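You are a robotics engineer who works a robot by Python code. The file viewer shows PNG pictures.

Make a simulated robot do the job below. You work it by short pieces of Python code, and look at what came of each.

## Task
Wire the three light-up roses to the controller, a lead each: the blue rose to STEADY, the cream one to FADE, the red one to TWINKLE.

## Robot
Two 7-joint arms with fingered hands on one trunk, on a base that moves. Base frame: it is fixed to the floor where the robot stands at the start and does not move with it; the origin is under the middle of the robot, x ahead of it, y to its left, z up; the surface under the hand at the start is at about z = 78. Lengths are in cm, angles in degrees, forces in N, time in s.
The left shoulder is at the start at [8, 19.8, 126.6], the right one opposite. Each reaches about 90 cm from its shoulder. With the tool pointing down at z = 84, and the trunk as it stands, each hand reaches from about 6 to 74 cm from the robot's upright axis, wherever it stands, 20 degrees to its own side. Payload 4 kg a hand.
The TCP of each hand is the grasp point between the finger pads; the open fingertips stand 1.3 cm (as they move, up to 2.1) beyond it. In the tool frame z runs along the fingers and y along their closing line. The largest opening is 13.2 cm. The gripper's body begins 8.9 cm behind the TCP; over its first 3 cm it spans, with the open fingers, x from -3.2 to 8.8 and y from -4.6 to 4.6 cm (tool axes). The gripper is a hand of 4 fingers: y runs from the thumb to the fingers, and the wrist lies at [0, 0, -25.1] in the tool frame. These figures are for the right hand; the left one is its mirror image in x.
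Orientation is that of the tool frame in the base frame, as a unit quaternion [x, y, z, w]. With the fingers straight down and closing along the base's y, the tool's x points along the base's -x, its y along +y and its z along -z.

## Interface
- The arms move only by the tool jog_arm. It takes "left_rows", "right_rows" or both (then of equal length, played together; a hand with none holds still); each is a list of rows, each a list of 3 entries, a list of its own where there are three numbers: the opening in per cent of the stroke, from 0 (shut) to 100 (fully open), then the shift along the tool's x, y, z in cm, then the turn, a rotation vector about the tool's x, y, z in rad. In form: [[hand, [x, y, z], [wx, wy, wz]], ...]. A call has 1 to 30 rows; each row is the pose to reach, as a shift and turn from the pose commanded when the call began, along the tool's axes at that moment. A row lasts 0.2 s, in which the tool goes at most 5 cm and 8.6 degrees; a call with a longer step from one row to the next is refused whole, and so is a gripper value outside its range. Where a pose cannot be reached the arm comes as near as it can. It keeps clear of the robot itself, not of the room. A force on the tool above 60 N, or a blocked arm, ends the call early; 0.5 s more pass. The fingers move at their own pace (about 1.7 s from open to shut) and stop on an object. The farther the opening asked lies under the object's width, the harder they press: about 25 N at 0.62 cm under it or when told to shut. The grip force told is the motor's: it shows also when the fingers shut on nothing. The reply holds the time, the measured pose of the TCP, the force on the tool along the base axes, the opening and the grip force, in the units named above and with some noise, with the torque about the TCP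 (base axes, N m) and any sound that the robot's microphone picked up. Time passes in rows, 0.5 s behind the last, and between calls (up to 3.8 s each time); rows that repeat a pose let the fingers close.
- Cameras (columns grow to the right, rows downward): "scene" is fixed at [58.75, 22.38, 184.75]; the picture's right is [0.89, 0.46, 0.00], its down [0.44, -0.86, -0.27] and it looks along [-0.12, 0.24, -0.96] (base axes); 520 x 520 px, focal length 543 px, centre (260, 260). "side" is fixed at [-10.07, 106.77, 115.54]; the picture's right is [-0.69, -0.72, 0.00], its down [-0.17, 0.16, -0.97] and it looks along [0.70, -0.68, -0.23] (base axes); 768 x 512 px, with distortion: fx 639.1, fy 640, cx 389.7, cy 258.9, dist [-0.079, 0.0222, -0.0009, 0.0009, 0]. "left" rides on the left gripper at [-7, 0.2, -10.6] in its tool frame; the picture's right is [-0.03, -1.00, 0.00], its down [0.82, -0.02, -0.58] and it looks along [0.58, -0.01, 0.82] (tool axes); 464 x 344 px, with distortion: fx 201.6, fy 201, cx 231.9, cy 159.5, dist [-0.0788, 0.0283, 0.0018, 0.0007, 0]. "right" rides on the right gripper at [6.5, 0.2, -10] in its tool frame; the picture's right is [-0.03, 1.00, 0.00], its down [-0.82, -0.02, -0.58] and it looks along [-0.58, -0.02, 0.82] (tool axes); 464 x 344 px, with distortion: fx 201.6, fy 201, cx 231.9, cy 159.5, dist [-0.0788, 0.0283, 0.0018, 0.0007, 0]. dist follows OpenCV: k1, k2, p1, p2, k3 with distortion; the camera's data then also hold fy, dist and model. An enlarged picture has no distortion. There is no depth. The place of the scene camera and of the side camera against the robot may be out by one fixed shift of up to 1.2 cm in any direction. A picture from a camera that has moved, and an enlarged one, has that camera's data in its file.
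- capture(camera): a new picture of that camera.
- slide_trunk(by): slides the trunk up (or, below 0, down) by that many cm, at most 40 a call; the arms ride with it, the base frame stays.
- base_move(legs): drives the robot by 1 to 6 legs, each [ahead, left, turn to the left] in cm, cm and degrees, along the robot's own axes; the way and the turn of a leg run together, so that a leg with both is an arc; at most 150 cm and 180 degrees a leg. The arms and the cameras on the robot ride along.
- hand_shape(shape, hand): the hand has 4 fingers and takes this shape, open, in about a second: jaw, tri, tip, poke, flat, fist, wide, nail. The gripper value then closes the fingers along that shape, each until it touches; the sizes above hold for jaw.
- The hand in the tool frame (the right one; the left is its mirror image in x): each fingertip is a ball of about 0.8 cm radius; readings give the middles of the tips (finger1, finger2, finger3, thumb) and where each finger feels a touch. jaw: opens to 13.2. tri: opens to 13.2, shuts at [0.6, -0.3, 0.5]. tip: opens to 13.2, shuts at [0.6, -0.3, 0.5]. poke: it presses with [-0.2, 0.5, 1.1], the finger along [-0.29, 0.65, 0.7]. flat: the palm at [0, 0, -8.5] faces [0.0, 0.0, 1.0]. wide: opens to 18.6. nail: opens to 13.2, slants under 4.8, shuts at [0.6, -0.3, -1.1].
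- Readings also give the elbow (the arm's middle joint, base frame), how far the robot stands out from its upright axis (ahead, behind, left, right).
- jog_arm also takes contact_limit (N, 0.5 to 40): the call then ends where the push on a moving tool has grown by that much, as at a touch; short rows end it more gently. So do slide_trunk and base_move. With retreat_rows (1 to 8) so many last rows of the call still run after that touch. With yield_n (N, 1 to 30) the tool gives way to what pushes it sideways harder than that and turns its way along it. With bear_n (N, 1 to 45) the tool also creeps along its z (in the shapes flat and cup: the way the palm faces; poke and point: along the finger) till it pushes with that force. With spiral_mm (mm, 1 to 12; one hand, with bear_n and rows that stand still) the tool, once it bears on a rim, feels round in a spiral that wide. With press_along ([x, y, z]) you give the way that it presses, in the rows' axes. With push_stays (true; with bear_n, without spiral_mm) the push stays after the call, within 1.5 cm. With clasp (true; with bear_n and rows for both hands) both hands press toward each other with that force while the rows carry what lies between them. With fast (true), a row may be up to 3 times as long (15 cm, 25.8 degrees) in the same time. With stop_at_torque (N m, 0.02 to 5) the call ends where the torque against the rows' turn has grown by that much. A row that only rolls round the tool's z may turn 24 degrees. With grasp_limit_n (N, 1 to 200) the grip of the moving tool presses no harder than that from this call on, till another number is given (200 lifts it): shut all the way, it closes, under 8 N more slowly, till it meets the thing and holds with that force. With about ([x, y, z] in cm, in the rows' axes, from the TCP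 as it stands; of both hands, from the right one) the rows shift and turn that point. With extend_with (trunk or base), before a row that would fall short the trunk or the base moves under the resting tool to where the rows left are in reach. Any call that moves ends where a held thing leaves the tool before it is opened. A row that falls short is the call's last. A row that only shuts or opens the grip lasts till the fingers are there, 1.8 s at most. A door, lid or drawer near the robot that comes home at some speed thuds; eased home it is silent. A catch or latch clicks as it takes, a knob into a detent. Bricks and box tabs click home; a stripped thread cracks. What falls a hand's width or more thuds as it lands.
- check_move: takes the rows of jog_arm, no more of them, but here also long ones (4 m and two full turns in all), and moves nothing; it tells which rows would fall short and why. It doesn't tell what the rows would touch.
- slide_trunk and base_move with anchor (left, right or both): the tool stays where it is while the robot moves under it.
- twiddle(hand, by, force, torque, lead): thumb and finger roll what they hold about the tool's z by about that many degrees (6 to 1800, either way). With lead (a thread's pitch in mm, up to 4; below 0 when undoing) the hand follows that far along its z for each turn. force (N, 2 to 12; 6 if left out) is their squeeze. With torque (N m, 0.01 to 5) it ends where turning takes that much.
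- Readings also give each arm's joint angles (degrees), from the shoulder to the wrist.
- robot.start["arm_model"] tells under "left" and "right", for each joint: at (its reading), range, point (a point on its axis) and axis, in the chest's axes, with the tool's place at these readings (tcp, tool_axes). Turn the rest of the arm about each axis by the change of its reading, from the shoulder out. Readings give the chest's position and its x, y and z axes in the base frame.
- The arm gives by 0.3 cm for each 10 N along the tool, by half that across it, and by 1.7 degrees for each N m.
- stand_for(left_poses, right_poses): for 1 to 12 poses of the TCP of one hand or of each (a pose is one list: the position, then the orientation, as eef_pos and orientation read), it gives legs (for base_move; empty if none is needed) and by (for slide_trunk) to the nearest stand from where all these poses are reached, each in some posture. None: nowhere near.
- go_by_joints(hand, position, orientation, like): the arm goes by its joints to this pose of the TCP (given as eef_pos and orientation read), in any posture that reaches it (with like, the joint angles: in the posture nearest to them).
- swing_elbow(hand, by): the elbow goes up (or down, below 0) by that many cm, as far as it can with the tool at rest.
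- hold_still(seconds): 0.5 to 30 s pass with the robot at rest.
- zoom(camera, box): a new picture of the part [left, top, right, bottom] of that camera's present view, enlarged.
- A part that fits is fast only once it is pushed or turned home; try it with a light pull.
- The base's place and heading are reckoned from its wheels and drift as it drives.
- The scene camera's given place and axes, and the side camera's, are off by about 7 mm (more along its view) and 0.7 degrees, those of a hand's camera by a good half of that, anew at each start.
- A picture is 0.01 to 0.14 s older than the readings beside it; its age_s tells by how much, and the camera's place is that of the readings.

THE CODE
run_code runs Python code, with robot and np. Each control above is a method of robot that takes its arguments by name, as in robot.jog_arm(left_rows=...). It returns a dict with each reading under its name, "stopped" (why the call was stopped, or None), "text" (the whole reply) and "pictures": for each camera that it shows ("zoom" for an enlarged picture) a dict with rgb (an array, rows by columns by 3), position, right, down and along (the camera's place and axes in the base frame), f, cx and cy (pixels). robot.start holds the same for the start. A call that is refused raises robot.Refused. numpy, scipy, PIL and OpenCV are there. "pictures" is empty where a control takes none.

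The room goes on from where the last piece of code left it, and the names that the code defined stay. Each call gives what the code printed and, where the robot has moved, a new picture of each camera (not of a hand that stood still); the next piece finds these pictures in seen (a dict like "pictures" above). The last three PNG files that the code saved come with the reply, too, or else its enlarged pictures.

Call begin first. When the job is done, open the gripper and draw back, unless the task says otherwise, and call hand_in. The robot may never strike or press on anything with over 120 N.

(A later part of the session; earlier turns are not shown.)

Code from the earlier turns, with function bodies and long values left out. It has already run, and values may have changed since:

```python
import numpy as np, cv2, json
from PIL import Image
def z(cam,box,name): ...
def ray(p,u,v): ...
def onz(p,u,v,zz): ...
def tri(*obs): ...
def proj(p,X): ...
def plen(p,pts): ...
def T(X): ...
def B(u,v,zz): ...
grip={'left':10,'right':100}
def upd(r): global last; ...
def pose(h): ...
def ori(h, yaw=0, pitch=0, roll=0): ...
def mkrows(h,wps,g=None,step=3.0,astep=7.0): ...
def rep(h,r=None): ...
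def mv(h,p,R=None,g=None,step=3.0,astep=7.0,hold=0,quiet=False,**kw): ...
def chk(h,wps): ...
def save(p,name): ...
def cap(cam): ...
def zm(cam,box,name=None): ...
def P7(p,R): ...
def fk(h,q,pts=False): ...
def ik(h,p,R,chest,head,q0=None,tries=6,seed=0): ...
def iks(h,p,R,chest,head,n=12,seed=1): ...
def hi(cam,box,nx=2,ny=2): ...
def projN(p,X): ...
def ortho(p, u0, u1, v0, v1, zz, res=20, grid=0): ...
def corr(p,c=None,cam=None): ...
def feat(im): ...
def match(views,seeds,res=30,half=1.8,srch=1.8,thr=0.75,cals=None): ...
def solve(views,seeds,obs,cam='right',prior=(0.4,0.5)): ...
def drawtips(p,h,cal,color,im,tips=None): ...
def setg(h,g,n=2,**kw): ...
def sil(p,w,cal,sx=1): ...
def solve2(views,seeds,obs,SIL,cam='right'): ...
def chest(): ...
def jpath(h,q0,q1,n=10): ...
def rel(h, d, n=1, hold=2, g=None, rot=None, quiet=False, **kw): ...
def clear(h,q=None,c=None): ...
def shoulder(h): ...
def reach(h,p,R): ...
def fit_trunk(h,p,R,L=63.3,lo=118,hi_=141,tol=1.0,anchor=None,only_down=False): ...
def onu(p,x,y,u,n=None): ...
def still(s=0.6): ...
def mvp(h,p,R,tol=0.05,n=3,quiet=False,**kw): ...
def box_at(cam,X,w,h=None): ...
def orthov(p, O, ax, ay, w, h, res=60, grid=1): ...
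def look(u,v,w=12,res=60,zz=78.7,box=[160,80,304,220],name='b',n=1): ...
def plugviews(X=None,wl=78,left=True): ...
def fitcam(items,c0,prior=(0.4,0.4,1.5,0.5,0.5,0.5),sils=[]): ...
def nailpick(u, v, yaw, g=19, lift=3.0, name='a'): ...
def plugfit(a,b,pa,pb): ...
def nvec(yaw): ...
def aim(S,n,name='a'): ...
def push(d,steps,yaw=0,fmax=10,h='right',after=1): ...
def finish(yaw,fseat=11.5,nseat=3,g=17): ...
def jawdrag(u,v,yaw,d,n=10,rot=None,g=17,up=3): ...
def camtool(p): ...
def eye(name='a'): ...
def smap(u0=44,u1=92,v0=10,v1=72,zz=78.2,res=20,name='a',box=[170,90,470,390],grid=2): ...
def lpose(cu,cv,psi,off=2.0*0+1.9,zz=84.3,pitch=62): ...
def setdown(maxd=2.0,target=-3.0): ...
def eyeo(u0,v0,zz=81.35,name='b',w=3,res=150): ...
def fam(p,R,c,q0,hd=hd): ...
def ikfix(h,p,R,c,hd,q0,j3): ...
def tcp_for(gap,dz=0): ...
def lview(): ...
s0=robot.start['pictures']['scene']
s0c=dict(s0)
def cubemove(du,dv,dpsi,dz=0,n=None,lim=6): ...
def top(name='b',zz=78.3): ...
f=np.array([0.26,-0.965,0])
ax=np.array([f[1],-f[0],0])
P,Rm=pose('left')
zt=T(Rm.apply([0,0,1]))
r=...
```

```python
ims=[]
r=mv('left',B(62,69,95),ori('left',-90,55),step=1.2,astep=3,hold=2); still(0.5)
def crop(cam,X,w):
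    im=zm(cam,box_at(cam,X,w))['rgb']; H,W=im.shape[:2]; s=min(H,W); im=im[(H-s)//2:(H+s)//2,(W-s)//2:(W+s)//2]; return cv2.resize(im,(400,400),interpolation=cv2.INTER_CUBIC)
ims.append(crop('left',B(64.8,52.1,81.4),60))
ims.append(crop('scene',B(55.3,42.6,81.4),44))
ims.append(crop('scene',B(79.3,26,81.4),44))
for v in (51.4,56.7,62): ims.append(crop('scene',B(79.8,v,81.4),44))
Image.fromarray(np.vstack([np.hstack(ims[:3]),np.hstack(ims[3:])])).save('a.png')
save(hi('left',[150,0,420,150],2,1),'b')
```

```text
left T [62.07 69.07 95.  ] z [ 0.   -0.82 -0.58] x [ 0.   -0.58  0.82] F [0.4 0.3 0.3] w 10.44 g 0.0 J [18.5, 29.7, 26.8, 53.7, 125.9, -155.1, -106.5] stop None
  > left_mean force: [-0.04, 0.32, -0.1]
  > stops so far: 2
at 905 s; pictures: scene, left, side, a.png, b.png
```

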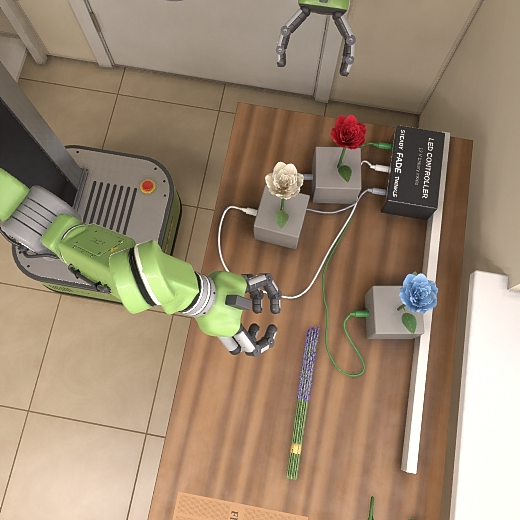

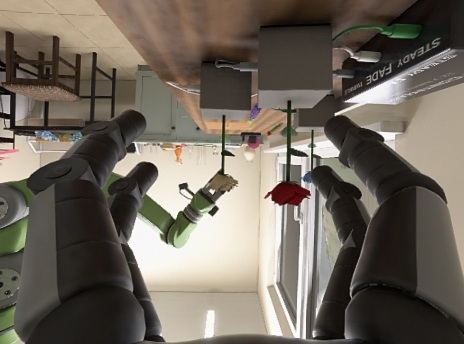

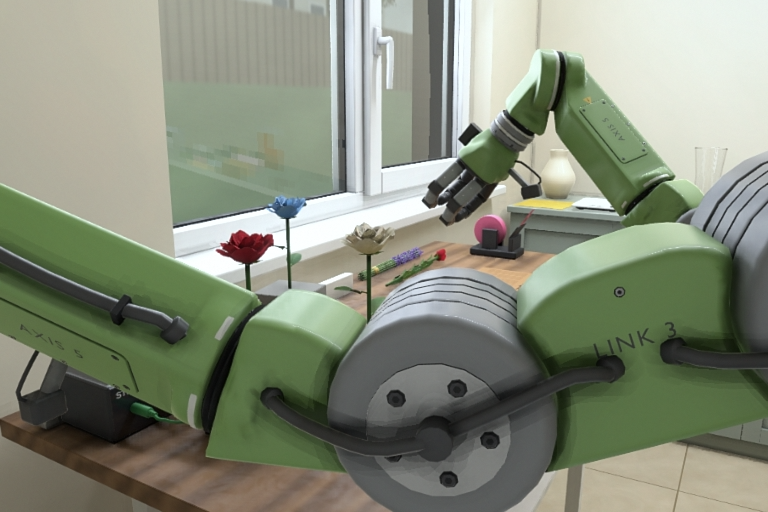

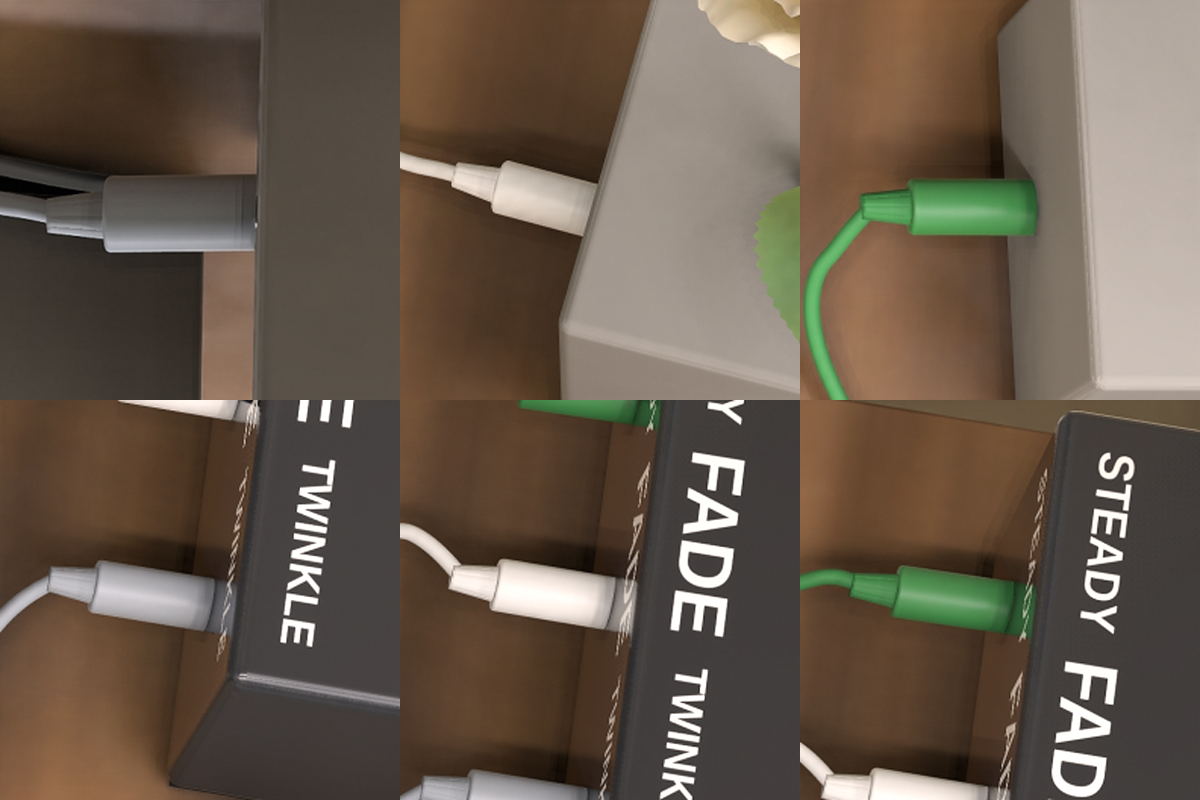

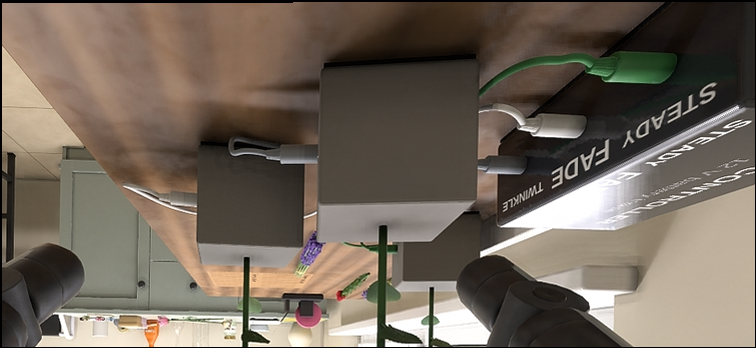

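```python
r=upd(robot.slide_trunk(by=16)); print(r['stopped'])
r=upd(robot.hand_shape(shape='jaw',hand='right')); grip['right']=100
setg('left',100,3); setg('right',100,2)
r=upd(robot.base_move(legs=[[-12,0,0]])); print(r['stopped'],T(pose('right')[0]),T(pose('left')[0]))
r=still(3); print(r['text'])
s1=cap('scene'); s1c=dict(s1); s1c['cam']='scene'
Image.fromarray(np.hstack([cv2.resize(s0['rgb'],None,fx=1.5,fy=1.5,interpolation=cv2.INTER_CUBIC),cv2.resize(s1['rgb'],None,fx=1.5,fy=1.5,interpolation=cv2.INTER_CUBIC)])).save('a.png')
i0=ortho(corr(s0c),52,92,16,70,86.1,14,2); i1=ortho(corr(s1c),52,92,16,70,86.1,14,2)
Image.fromarray(np.hstack([i0,i1])).save('b.png')
Image.fromarray(np.hstack([robot.start['pictures']['side']['rgb'],cap('side')['rgb']])).save('c.png')
```

```text
None
None [ 49.43  18.76 115.35] [ 49.95  69.05 111.02]
t: 916.2
left_eef_pos: [28.18, 80.63, 110.98]
left_orientation: [0.712, -0.529, 0.37, 0.274]
left_wrist_force: [0.6, 0.1, -0.3]
left_mean force: [-0.03, -0.13, 0.02]
left_ft_torque: [-0.02, 0.03, 0.0]
left_width: 13.17
left_gripper_force: 0.1
left_shape: jaw
left_fingertips: [[-1.78, 7.42, 0.51], [1.81, 7.4, 0.63], [1.83, -7.41, 0.5], [-1.84, -7.42, 0.51]]
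left_joint angles: [18.5, 29.9, 26.7, 54.0, 126.8, -155.9, -105.3]
left_elbow: [-2.62, 83.35, 118.15]
right_eef_pos: [42.04, 32.31, 115.33]
right_orientation: [-0.138, 0.93, 0.052, 0.336]
right_wrist_force: [0.1, 0.1, -0.1]
right_mean force: [-0.12, -0.02, 0.07]
right_ft_torque: [-0.02, 0.01, 0.01]
right_width: 13.17
right_gripper_force: 0.1
right_shape: jaw
right_fingertips: [[1.83, 7.45, 0.47], [-1.84, 7.44, 0.49], [-1.82, -7.41, 0.47], [1.82, -7.45, 0.48]]
right_joint angles: [22.2, -8.4, 66.6, 74.9, 155.6, 117.0, 34.2]
right_elbow: [1.53, 30.06, 116.23]
trunk travel left (down, up): [-79.9, 4.1]
robot x, y, heading: [-25.0, 48.78, 15.6]
stands out: [68.4, 27.5, 43.1, 42.3]
chest position: [-24.61, 48.46, 139.0]
chest axes: [[0.9611, 0.276, -0.0027], [-0.276, 0.9611, -0.0001], [0.0026, 0.0008, 1.0]]
stops so far: 2
at 916 s; pictures: scene, right, left, side, a.png, b.png, c.png
```

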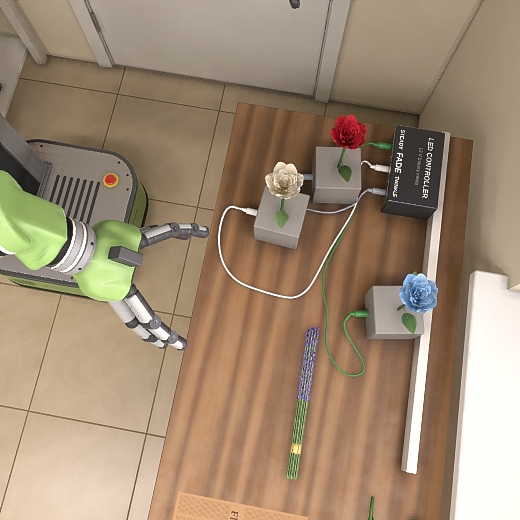

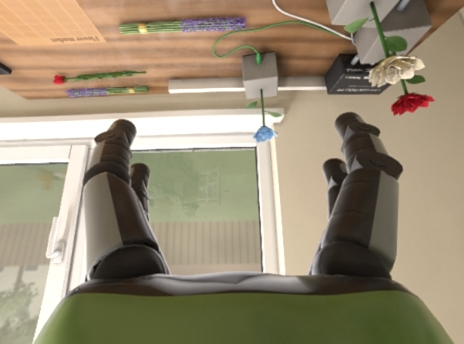

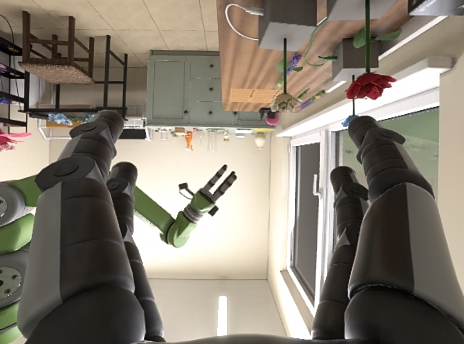

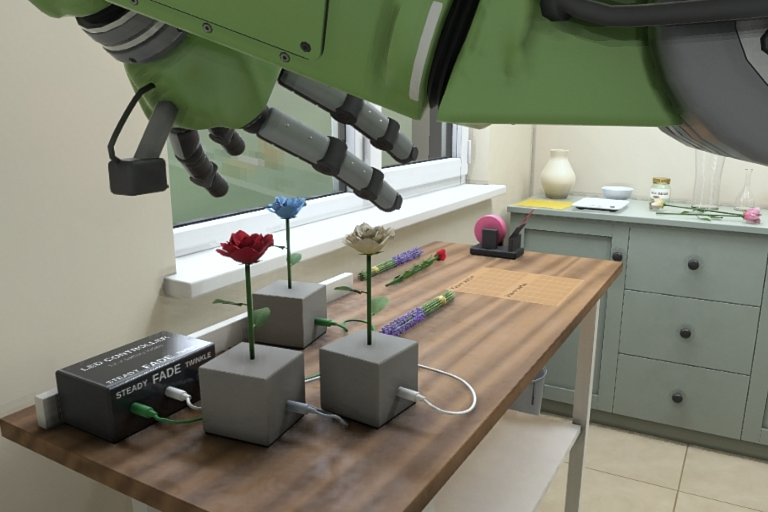

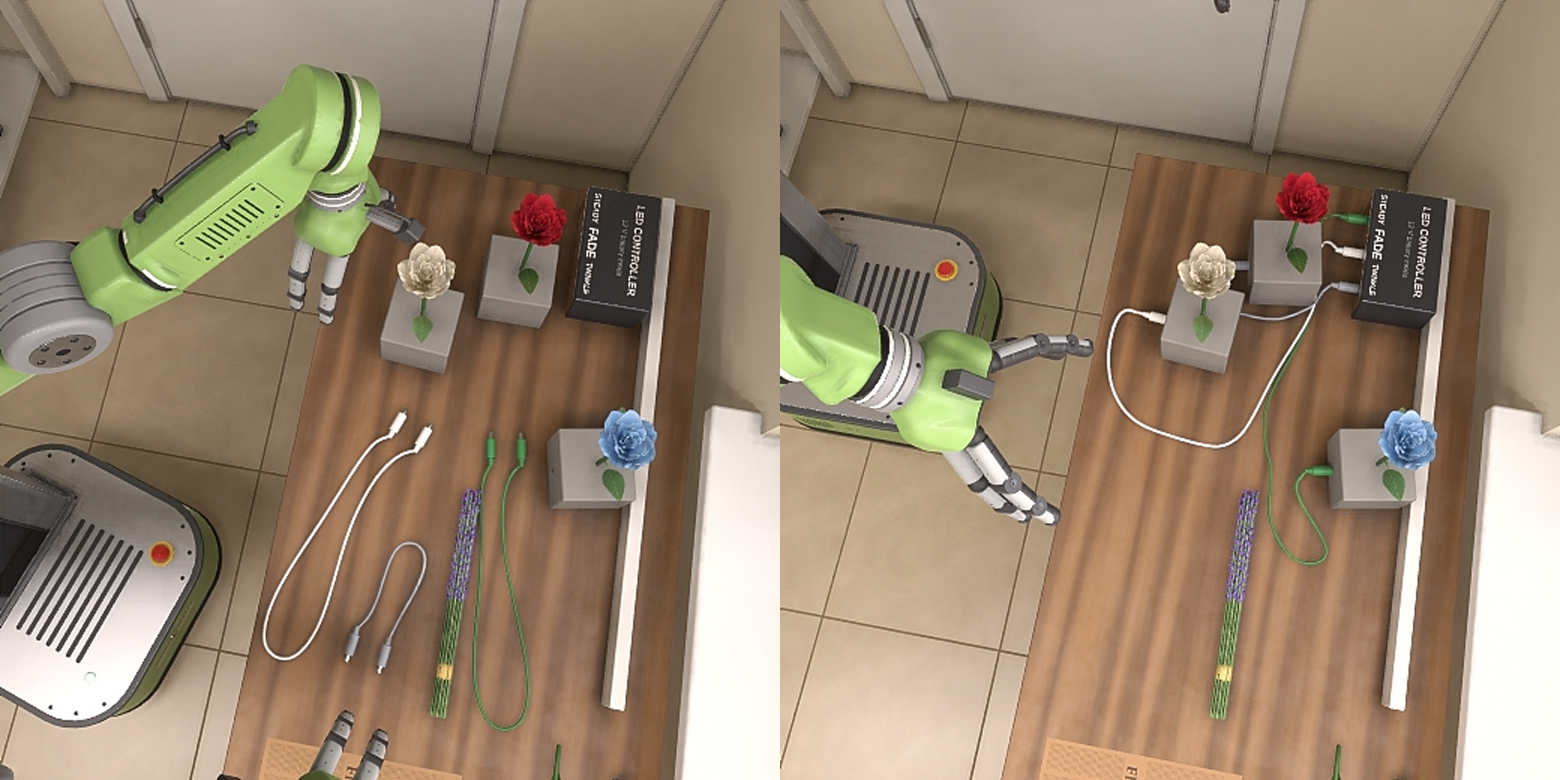

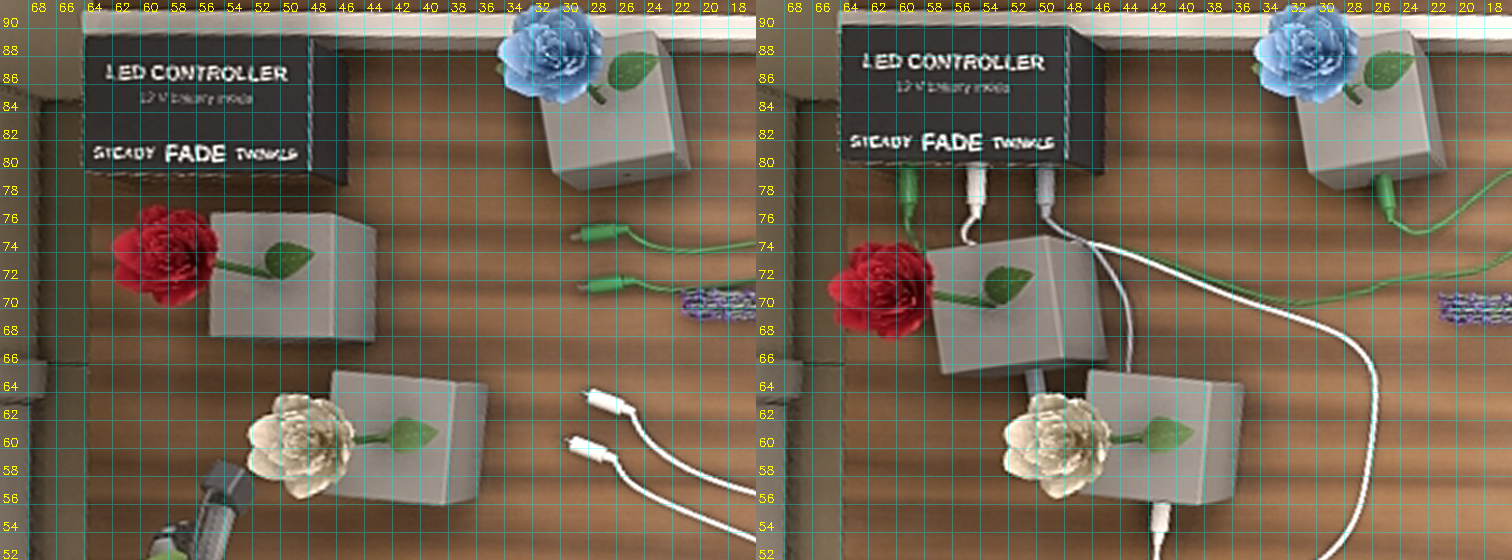

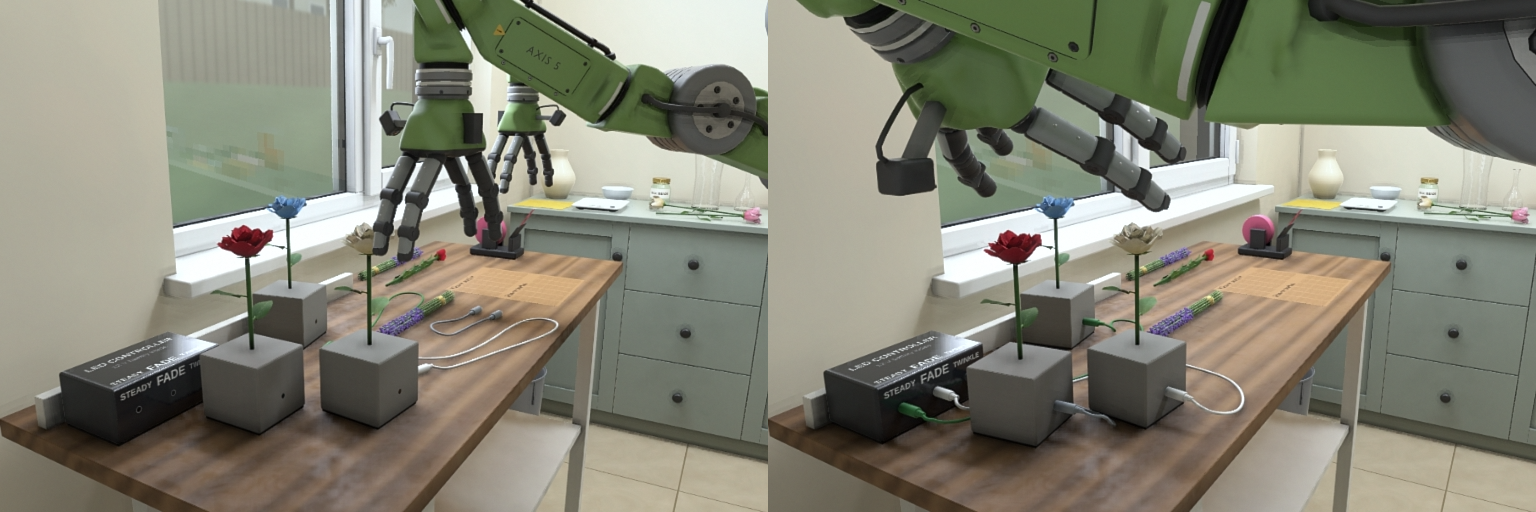

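Request:
hand_in()

```text
Handed in.
```

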